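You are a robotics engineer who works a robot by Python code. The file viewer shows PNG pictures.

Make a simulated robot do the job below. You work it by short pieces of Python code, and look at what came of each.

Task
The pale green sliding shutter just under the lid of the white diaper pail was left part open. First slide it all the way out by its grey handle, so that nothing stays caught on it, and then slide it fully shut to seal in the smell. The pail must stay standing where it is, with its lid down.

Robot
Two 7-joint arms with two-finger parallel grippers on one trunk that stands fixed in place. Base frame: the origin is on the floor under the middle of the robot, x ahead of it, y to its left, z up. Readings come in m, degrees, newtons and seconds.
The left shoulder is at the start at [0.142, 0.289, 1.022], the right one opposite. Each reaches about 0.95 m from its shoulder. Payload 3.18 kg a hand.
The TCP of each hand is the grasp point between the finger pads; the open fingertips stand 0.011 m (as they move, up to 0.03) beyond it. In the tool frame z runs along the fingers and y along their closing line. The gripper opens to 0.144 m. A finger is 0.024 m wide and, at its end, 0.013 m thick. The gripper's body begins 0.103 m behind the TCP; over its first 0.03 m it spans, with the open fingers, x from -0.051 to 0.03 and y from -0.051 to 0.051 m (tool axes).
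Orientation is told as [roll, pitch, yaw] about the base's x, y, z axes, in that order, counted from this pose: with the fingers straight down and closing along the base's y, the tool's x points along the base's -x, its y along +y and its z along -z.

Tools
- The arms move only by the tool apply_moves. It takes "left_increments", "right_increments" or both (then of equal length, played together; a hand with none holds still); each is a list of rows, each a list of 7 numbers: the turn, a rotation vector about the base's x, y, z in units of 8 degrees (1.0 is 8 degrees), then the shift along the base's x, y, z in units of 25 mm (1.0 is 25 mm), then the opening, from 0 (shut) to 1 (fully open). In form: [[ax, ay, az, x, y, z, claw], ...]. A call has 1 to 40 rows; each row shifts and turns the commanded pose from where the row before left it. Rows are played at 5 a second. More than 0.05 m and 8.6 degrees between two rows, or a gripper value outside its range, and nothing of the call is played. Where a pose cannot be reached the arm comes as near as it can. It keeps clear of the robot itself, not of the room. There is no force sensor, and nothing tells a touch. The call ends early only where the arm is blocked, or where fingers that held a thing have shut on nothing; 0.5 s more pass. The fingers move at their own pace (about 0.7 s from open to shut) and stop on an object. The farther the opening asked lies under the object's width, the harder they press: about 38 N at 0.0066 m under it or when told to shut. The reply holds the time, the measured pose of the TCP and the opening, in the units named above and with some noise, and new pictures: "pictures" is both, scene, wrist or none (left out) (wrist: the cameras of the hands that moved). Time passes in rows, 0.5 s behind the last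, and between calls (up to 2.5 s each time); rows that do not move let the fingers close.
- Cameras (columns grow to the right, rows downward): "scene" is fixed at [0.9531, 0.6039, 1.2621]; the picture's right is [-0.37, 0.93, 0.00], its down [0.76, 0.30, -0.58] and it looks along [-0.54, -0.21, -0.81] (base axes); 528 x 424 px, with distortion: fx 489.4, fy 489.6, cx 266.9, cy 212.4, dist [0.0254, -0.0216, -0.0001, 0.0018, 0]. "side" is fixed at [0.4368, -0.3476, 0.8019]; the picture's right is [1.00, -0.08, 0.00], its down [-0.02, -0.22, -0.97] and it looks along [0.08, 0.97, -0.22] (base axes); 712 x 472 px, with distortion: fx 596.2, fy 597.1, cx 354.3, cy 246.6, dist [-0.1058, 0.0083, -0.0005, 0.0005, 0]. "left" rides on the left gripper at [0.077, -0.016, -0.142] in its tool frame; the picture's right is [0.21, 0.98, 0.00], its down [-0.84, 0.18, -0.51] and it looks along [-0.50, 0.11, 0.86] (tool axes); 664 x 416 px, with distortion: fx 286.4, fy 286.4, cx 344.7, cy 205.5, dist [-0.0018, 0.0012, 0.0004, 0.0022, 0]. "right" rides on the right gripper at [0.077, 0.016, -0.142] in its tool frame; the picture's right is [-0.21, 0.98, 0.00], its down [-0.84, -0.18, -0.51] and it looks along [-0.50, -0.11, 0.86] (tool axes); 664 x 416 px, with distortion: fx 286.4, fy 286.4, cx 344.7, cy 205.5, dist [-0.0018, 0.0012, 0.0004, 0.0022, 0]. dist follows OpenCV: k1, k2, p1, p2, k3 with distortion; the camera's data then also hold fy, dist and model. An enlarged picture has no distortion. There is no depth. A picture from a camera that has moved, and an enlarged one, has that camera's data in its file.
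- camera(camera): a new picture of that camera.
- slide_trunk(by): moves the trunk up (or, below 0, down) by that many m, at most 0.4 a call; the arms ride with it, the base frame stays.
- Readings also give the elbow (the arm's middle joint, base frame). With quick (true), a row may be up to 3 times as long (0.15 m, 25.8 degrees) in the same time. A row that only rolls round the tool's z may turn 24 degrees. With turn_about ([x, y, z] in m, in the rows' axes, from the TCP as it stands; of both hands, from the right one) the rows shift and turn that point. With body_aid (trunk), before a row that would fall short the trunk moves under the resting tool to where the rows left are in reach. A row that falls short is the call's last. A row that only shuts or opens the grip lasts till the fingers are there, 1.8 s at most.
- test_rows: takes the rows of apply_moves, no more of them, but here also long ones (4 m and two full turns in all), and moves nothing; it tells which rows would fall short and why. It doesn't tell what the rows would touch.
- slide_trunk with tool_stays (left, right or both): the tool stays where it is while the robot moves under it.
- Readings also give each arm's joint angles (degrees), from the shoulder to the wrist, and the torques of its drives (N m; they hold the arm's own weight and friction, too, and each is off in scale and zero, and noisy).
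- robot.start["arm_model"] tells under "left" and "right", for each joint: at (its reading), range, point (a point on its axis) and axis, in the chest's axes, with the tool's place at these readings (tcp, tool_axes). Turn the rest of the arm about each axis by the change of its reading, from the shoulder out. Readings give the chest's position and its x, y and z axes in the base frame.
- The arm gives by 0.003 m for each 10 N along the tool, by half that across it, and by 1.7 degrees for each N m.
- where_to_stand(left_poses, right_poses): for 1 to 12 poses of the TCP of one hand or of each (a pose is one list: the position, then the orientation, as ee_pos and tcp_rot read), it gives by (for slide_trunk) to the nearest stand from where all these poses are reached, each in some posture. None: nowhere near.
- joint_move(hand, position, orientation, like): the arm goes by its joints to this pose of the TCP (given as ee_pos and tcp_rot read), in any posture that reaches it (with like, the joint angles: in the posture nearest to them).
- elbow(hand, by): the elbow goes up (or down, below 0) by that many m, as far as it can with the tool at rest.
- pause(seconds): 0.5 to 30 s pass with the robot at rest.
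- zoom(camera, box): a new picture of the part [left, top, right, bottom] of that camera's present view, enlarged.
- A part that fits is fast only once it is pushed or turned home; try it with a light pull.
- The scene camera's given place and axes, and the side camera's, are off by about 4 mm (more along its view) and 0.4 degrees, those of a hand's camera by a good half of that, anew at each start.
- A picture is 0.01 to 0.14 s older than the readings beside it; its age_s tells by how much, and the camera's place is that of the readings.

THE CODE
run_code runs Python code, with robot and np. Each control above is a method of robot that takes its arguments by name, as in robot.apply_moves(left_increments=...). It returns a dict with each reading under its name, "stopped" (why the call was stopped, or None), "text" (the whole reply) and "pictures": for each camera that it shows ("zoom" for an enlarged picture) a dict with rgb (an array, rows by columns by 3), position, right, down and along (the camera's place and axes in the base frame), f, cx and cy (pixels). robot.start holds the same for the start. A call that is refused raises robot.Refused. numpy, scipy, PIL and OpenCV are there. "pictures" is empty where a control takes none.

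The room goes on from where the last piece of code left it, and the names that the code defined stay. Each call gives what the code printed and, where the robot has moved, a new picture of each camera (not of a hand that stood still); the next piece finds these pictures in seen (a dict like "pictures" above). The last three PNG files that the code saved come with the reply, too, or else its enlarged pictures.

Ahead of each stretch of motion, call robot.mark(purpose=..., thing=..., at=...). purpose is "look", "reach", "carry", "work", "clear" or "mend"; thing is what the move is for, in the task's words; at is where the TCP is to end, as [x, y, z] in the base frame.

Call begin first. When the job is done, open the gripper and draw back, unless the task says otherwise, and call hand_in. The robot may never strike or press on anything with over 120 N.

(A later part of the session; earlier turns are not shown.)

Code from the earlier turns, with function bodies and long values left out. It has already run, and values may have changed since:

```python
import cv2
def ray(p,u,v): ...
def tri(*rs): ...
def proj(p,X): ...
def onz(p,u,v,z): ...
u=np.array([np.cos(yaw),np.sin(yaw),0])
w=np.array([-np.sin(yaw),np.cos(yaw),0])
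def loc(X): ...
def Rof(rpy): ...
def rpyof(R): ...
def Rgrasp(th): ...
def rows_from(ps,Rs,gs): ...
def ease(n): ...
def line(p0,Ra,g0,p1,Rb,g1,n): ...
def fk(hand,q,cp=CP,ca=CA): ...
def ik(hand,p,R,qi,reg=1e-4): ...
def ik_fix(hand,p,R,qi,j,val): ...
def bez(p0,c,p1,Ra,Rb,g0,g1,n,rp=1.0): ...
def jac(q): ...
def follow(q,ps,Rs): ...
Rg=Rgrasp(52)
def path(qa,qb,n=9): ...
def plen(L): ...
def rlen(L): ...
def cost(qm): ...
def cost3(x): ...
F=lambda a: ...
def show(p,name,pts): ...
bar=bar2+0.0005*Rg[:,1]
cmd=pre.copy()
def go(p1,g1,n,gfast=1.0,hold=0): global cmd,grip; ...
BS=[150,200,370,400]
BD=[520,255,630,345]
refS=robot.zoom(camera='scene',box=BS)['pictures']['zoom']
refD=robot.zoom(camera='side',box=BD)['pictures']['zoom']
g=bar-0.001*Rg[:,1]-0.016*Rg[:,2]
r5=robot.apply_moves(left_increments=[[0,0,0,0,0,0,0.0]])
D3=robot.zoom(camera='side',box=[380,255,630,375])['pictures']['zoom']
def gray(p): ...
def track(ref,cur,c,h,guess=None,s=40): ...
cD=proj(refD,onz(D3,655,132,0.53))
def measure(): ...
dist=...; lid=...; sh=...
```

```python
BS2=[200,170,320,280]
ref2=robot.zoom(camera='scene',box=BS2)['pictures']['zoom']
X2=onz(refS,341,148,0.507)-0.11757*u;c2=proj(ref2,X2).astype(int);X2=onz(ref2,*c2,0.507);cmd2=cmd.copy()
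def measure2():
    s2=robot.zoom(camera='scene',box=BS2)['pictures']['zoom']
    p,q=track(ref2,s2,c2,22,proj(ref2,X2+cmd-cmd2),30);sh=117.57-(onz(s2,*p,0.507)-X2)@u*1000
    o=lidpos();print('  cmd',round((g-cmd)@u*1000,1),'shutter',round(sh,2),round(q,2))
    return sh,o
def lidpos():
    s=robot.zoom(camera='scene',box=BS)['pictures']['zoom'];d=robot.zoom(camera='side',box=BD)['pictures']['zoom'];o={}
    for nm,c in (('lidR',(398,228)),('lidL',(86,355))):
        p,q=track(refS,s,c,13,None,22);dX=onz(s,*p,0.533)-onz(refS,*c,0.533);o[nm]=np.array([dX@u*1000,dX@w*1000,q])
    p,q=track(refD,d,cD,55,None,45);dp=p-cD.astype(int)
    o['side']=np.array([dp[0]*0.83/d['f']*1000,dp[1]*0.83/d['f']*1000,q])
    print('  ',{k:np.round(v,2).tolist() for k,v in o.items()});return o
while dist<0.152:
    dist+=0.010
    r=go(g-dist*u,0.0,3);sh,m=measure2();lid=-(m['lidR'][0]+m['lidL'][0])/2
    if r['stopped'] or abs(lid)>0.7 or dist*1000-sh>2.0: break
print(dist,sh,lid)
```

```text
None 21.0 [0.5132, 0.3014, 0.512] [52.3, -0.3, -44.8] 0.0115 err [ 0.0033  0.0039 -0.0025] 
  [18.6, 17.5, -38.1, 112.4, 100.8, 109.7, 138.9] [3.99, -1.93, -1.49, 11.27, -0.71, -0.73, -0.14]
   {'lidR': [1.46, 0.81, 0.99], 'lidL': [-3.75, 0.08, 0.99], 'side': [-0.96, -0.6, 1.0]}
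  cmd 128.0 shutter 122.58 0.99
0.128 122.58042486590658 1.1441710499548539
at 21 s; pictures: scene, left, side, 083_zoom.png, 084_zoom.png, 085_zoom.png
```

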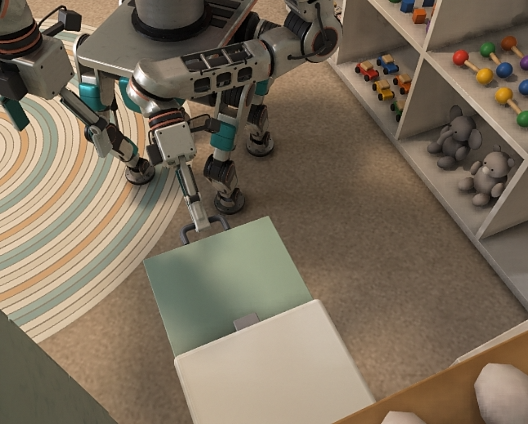

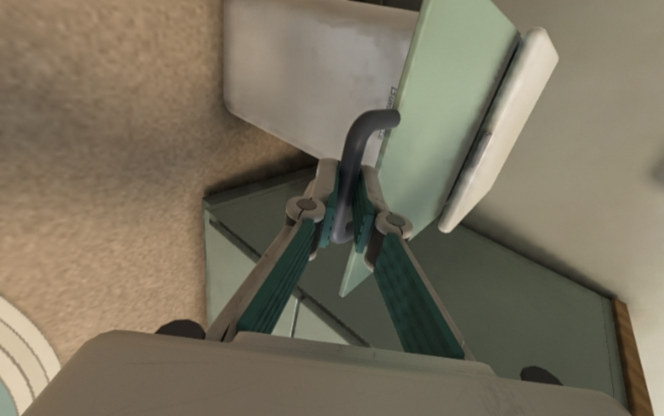

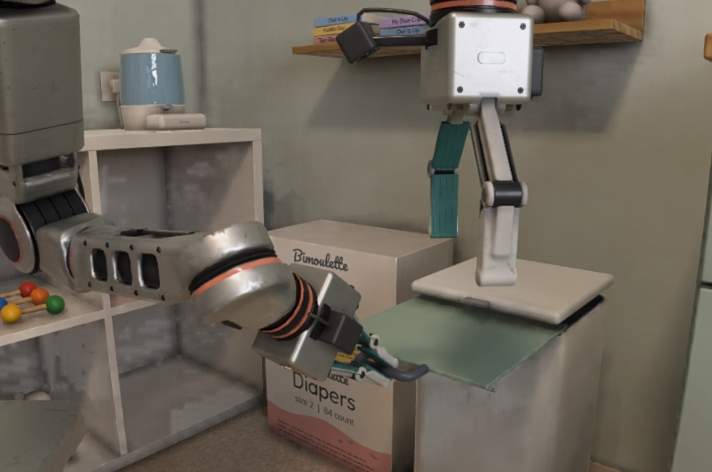

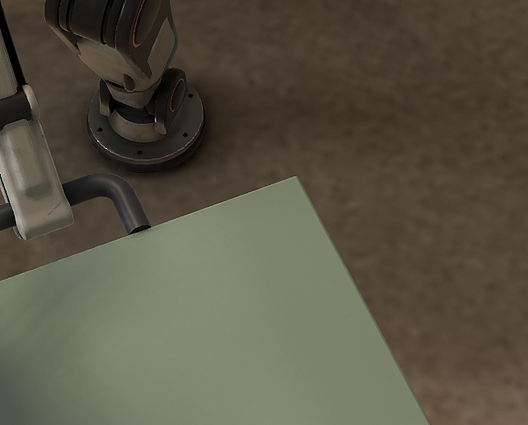

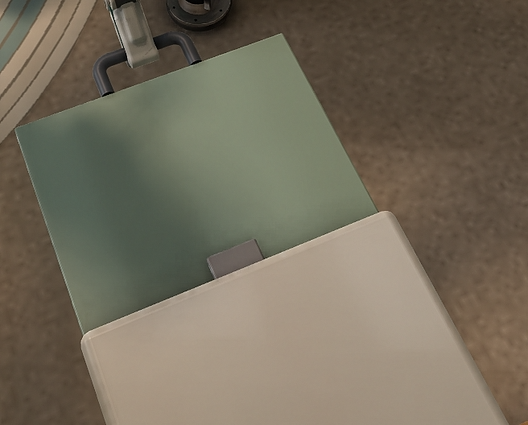

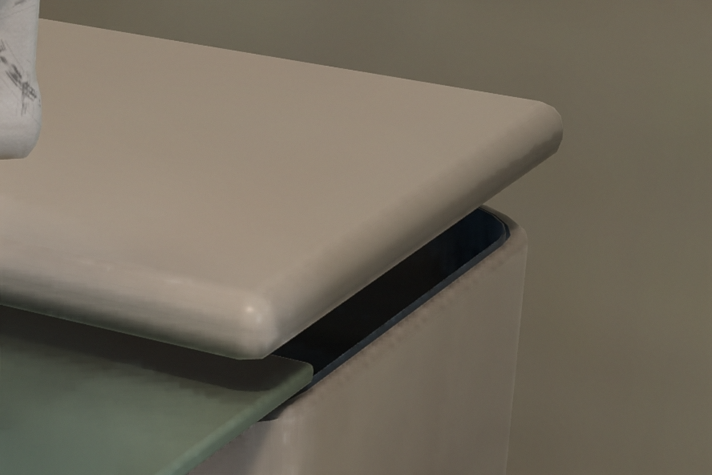

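```python
robot.mark(purpose='work',thing='sliding shutter: slide it fully shut',at=F(g+0.081*u))
r=go(g+0.069*u,0.0,16);m=lidpos()
L4=robot.zoom(camera='left',box=[270,60,490,280])['pictures']['zoom']
D4=robot.zoom(camera='side',box=[430,265,620,375])['pictures']['zoom']
S5=robot.zoom(camera='scene',box=[165,260,335,390])['pictures']['zoom']
```

```text
None 24.6 [0.6488, 0.4371, 0.5154] [51.9, -0.2, -44.8] 0.0115 err [-0.0009  0.0008  0.0009] 
  [32.9, 27.0, -27.4, 97.5, 129.0, 91.5, 142.1] [13.55, 6.14, 4.16, 8.1, -1.07, -1.51, -0.2]
   {'lidR': [-0.22, 0.19, 1.0], 'lidL': [-0.32, 0.02, 1.0], 'side': [-0.26, 0.04, 1.0]}
at 25 s; pictures: scene, left, side, 090_zoom.png, 091_zoom.png, 092_zoom.png
```

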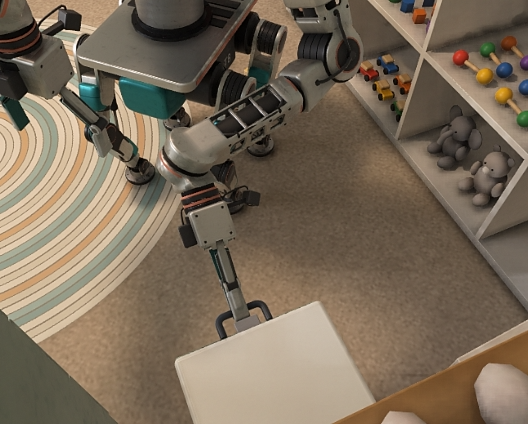

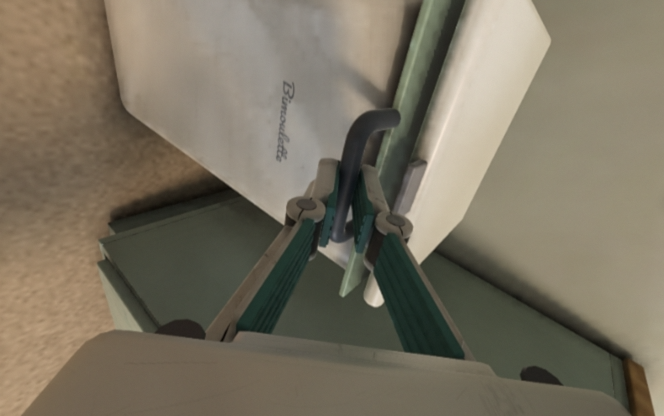

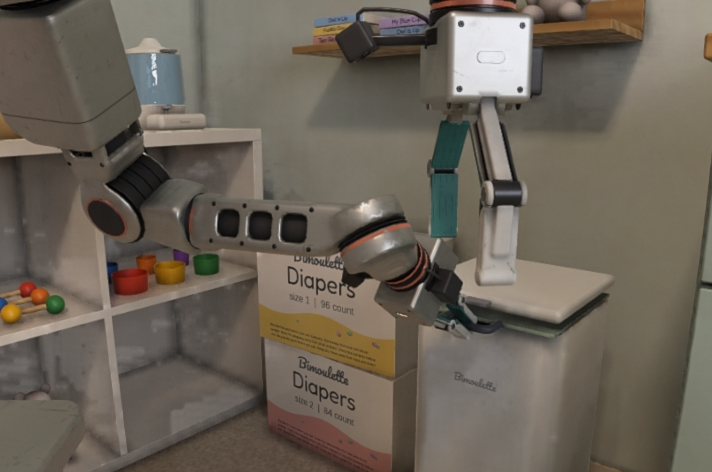

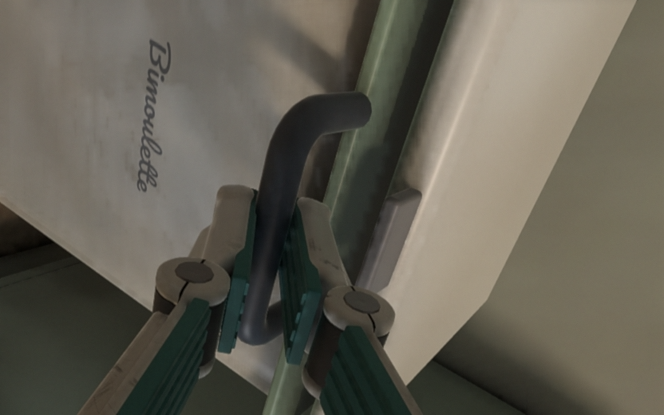

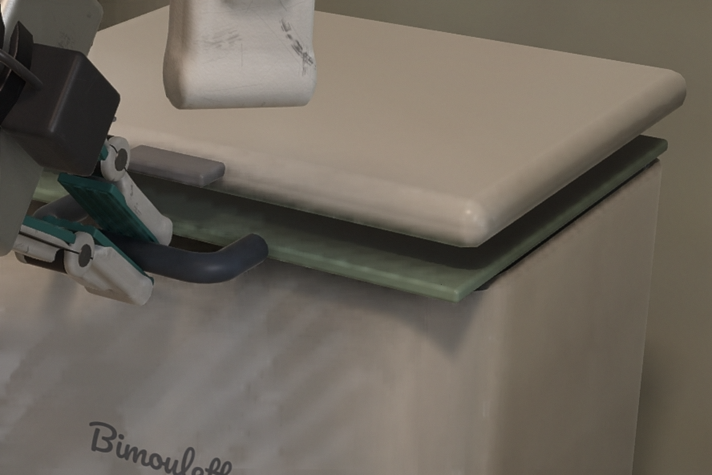

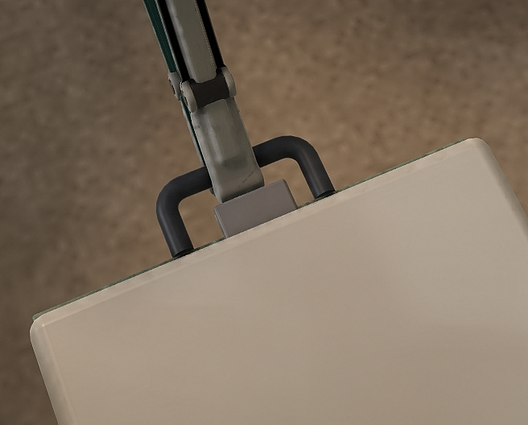

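```python
def shutter_side():
    d=robot.zoom(camera='side',box=[430,265,620,375])['pictures']['zoom']
    p,q=track(D4,d,(456,294),9,proj(D4,onz(D4,456,294,0.507)+0.011*u),14)
    p2,q2=track(D4,d,(255,248),18,proj(D4,onz(D4,255,248,0.507)+0.011*u),14)
    out=[]
    for c,pp,qq in (((456,294),p,q),((255,248),p2,q2)):
        X=onz(D4,*c,0.507);v=(proj(D4,X+0.01*u)-np.array(c))/10
        out.append((round(float((pp-np.array(c))@v/(v@v)),2),round(qq,2)))
    print('  shutter moved in (mm) since the last look',out);return d
r=go(g+0.083*u,0.0,5);m=lidpos()
L5=robot.zoom(camera='left',box=[270,60,490,280])['pictures']['zoom']
D5b=shutter_side()
S6=robot.zoom(camera='scene',box=[165,260,335,390])['pictures']['zoom']
```

```text
None 26.0 [0.6571, 0.4463, 0.5141] [51.9, -0.2, -44.8] 0.0115 err [-0.0025  0.0002 -0.0004] 
  [34.1, 27.6, -27.3, 96.2, 130.5, 90.4, 142.5] [14.07, 7.3, 4.61, 7.97, -1.12, -1.61, -0.1]
   {'lidR': [-0.15, 0.17, 1.0], 'lidL': [-0.28, 0.01, 1.0], 'side': [-0.26, 0.04, 1.0]}
  shutter moved in (mm) since the last look [(10.7, 0.93), (11.47, 0.65)]
at 26 s; pictures: scene, left, side, 097_zoom.png, 098_zoom.png, 099_zoom.png
```

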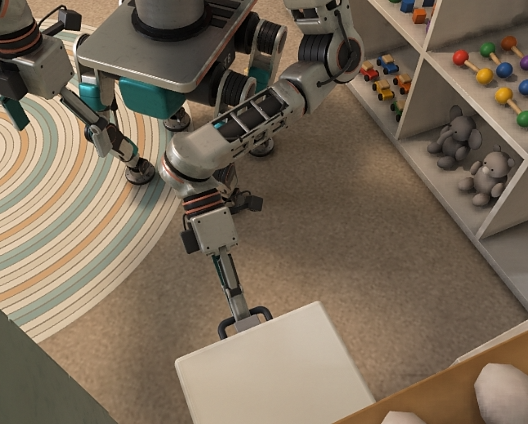

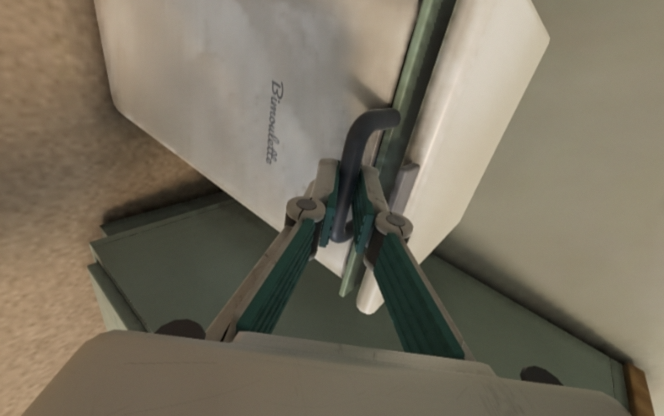

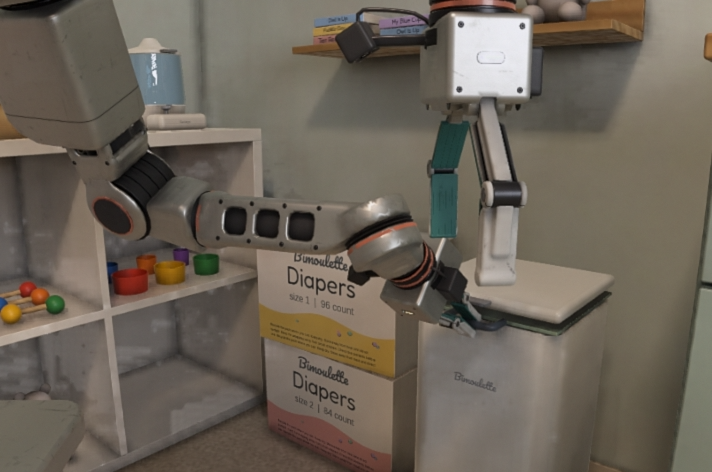

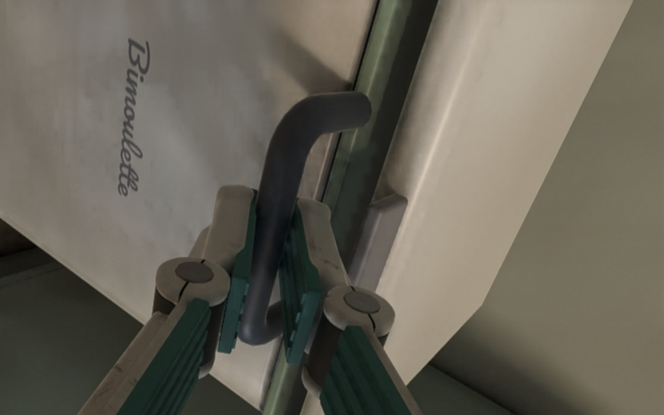

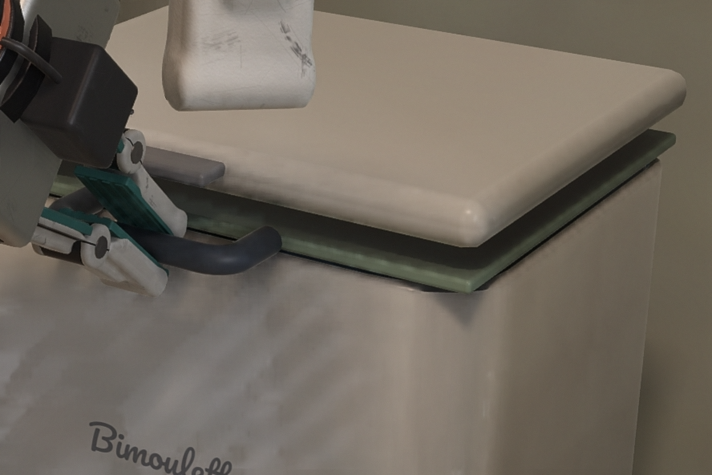

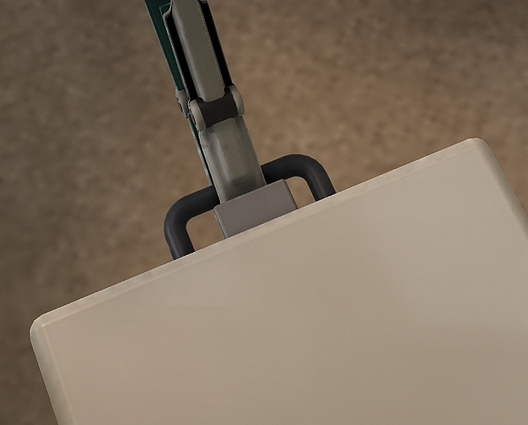

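```python
r=go(g+0.0862*u,0.0,2);m=lidpos()
L6=robot.zoom(camera='left',box=[270,60,490,280])['pictures']['zoom']
D6b=shutter_side()
for nm,c,h in (('logo',(133,120),40),('tab',(395,203),16),('leg',(355,110),20)):
    print(nm,'prev step',np.array(c)-track(L5,L4,c,h,None,30)[0],'this step',track(L5,L6,c,h,None,30)[0]-c)
```

```text
None 26.8 [0.6581, 0.4454, 0.5151] [51.8, -0.4, -44.8] 0.0115 err [-0.0038 -0.003   0.0006] 
  [34.3, 27.7, -27.3, 96.1, 130.9, 90.3, 142.4] [15.6, 9.18, 6.25, 7.02, -1.58, -1.93, -0.24]
   {'lidR': [0.12, -0.03, 1.0], 'lidL': [0.21, 0.01, 1.0], 'side': [-0.13, -0.1, 1.0]}
  shutter moved in (mm) since the last look [(11.83, 0.93), (12.37, 0.69)]
logo prev step [-20.1095   1.8897] this step [ 0.2494 -0.1584]
tab prev step [-14.149   6.474] this step [0.0179 0.1277]
leg prev step [-0.3884  0.3887] this step [ 0.1116 -0.0134]
at 27 s; pictures: scene, side, 103_zoom.png, 104_zoom.png, 105_zoom.png
```

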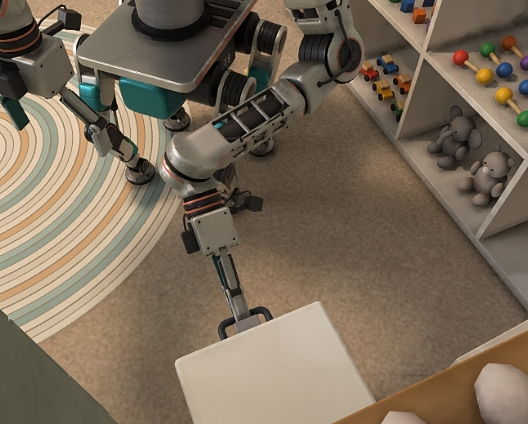

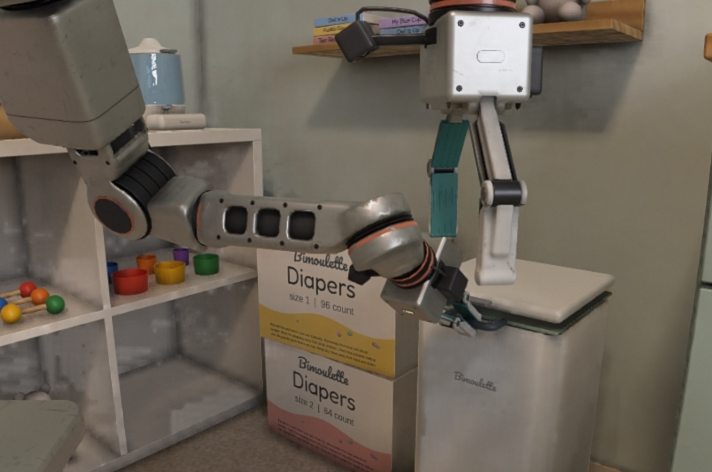

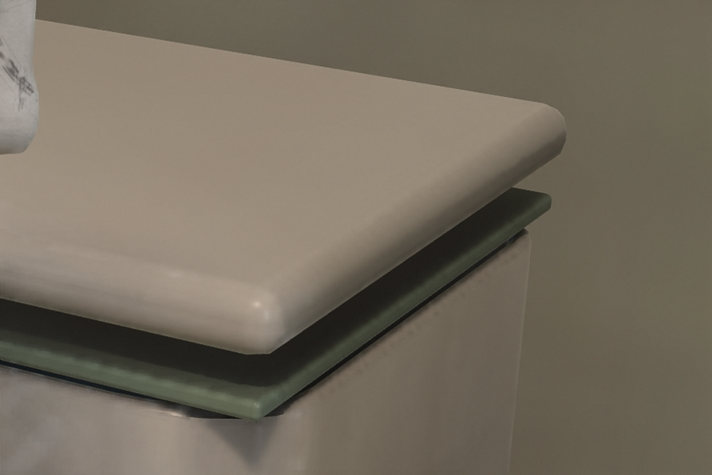

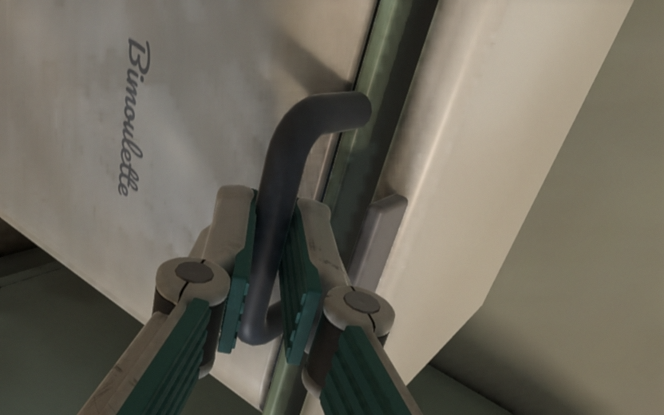

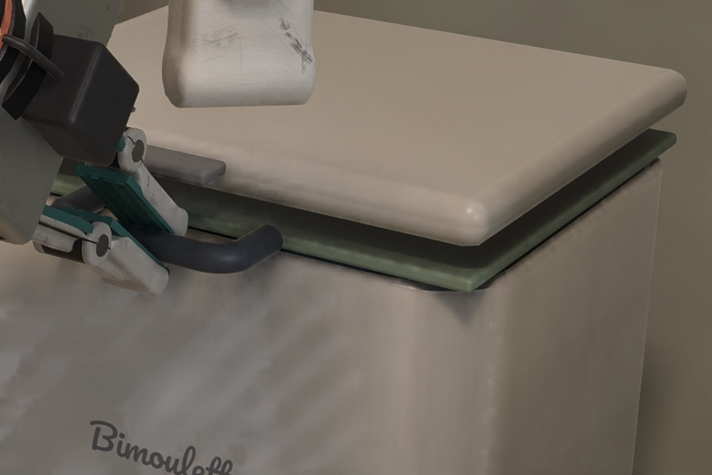

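```python
rel=g+0.0812*u
end=rel-0.10*Rg[:,2]-0.02*u+0.02*w
n=11;s=ease(n);c=rel-0.07*Rg[:,2]
ps=[cmd,rel,rel,rel]+[(1-k)**2*rel+2*k*(1-k)*c+k*k*end for k in s[1:]]
gs=[0,0.13,0.13,0.13]+[0.13+0.87*float(np.clip((np.linalg.norm(p-rel)-0.05)/0.06,0,1)) for p in ps[4:]]
rows=rows_from(ps,[Rg]*len(ps),gs)
t=robot.test_rows(left_increments=rows)['text'];print(t,np.round(gs,2))
if 'every row' in t:
    robot.mark(purpose='clear',thing='grey handle of the sliding shutter',at=F(end))
    r=robot.apply_moves(left_increments=rows);cmd=end;grip=1.0;print(r['text'])
    m=lidpos()
    L7=robot.zoom(camera='left',box=[250,20,550,300])['pictures']['zoom']
    D7=shutter_side()
    S7=robot.zoom(camera='scene',box=[165,260,335,390])['pictures']['zoom']
    for c_ in ((178,212),(310,168)):
        p,q=track(S6,S7,c_,16,None,20);dX=onz(S7,*p,0.507)-onz(S6,*c_,0.507);print('handle shift since shut (mm)',round(dX@u*1000,2),round(q,2))
```

```text
every row is in reach [0.   0.13 0.13 0.13 0.13 0.13 0.13 0.13 0.21 0.46 0.68 0.86 1.   1.
 1.  ]
time: 30.1
left_ee_pos: [0.573, 0.3884, 0.5758]
left_tcp_rot: [51.9, -0.3, -45.0]
left_gripper_width: 0.1439
left_joint angles: [25.9, 28.8, -30.3, 118.4, 116.3, 112.3, 131.1]
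left_joint torques: [8.56, 5.14, 3.93, 8.32, -1.11, -0.73, 0.03]
left_elbow: [0.1628, 0.4503, 0.6952]
right_ee_pos: [0.5613, 0.1073, 0.7006]
right_tcp_rot: [0.0, 0.0, -0.1]
right_gripper_width: 0.1438
right_joint angles: [113.9, -5.6, -98.0, 79.1, -121.4, 98.3, -125.0]
right_joint torques: [23.0, -0.03, 8.48, -0.35, 0.09, 0.13, -0.06]
right_elbow: [0.5017, -0.2209, 0.9961]
left joints allow a turn about the tool's z of: [360.0, -60.0]
trunk travel left (down, up): [-0.11, 0.26]
chest position: [0.1254, -0.0006, 1.0299]
chest axes: [[0.8926, 0.0, -0.4508], [0.0, 1.0, 0.0], [0.4508, 0.0, 0.8926]]
   {'lidR': [-0.24, 0.28, 1.0], 'lidL': [-0.28, 0.02, 1.0], 'side': [-0.26, 0.04, 1.0]}
  shutter moved in (mm) since the last look [(10.59, 0.93), (11.53, 0.67)]
handle shift since shut (mm) 0.0 1.0
handle shift since shut (mm) -0.03 0.97
at 30 s; pictures: scene, left, side, 111_zoom.png, 112_zoom.png, 113_zoom.png
```

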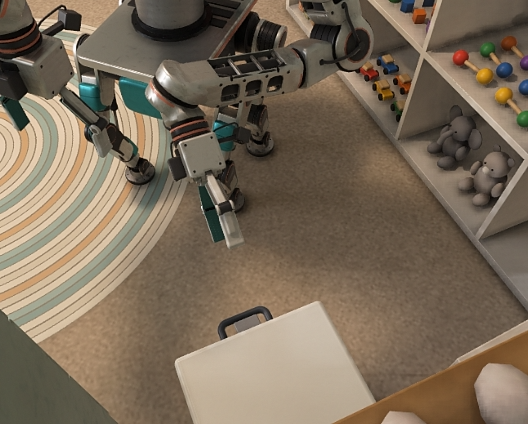

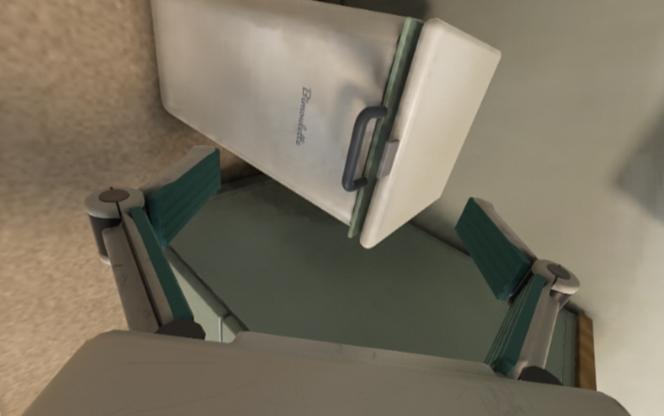

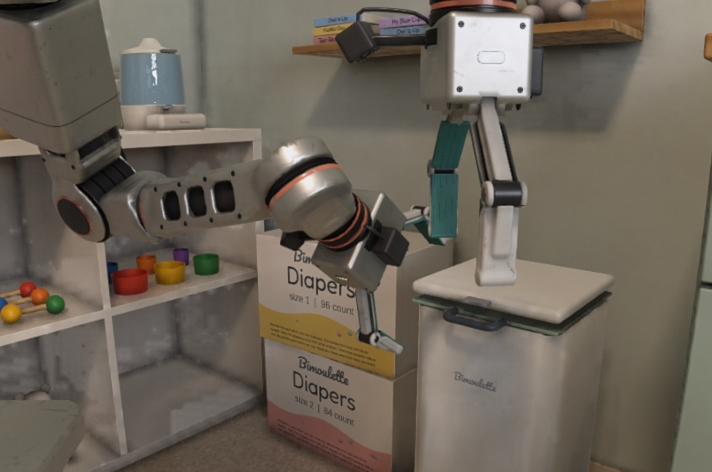

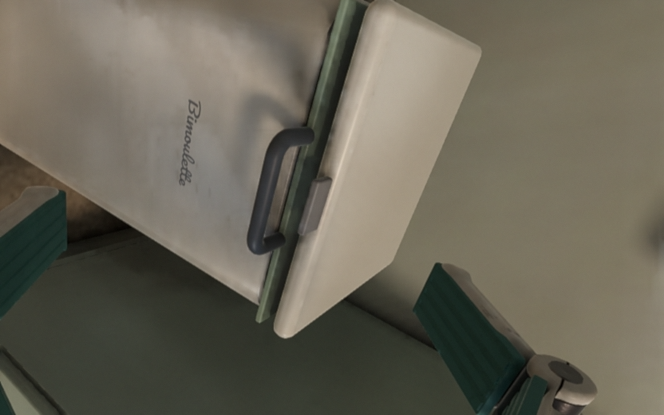

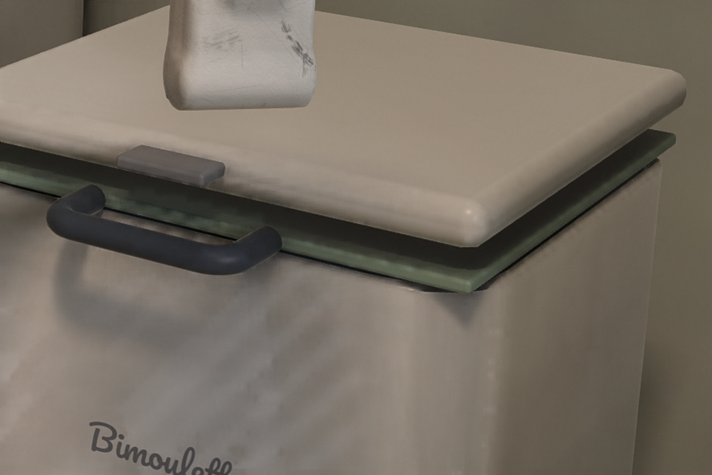

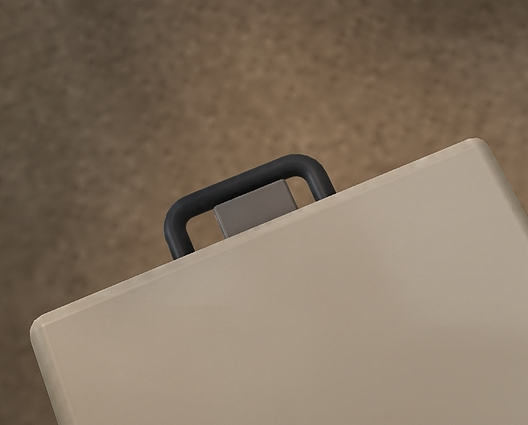

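Request:
hand_in()

```text
Handed in.
```

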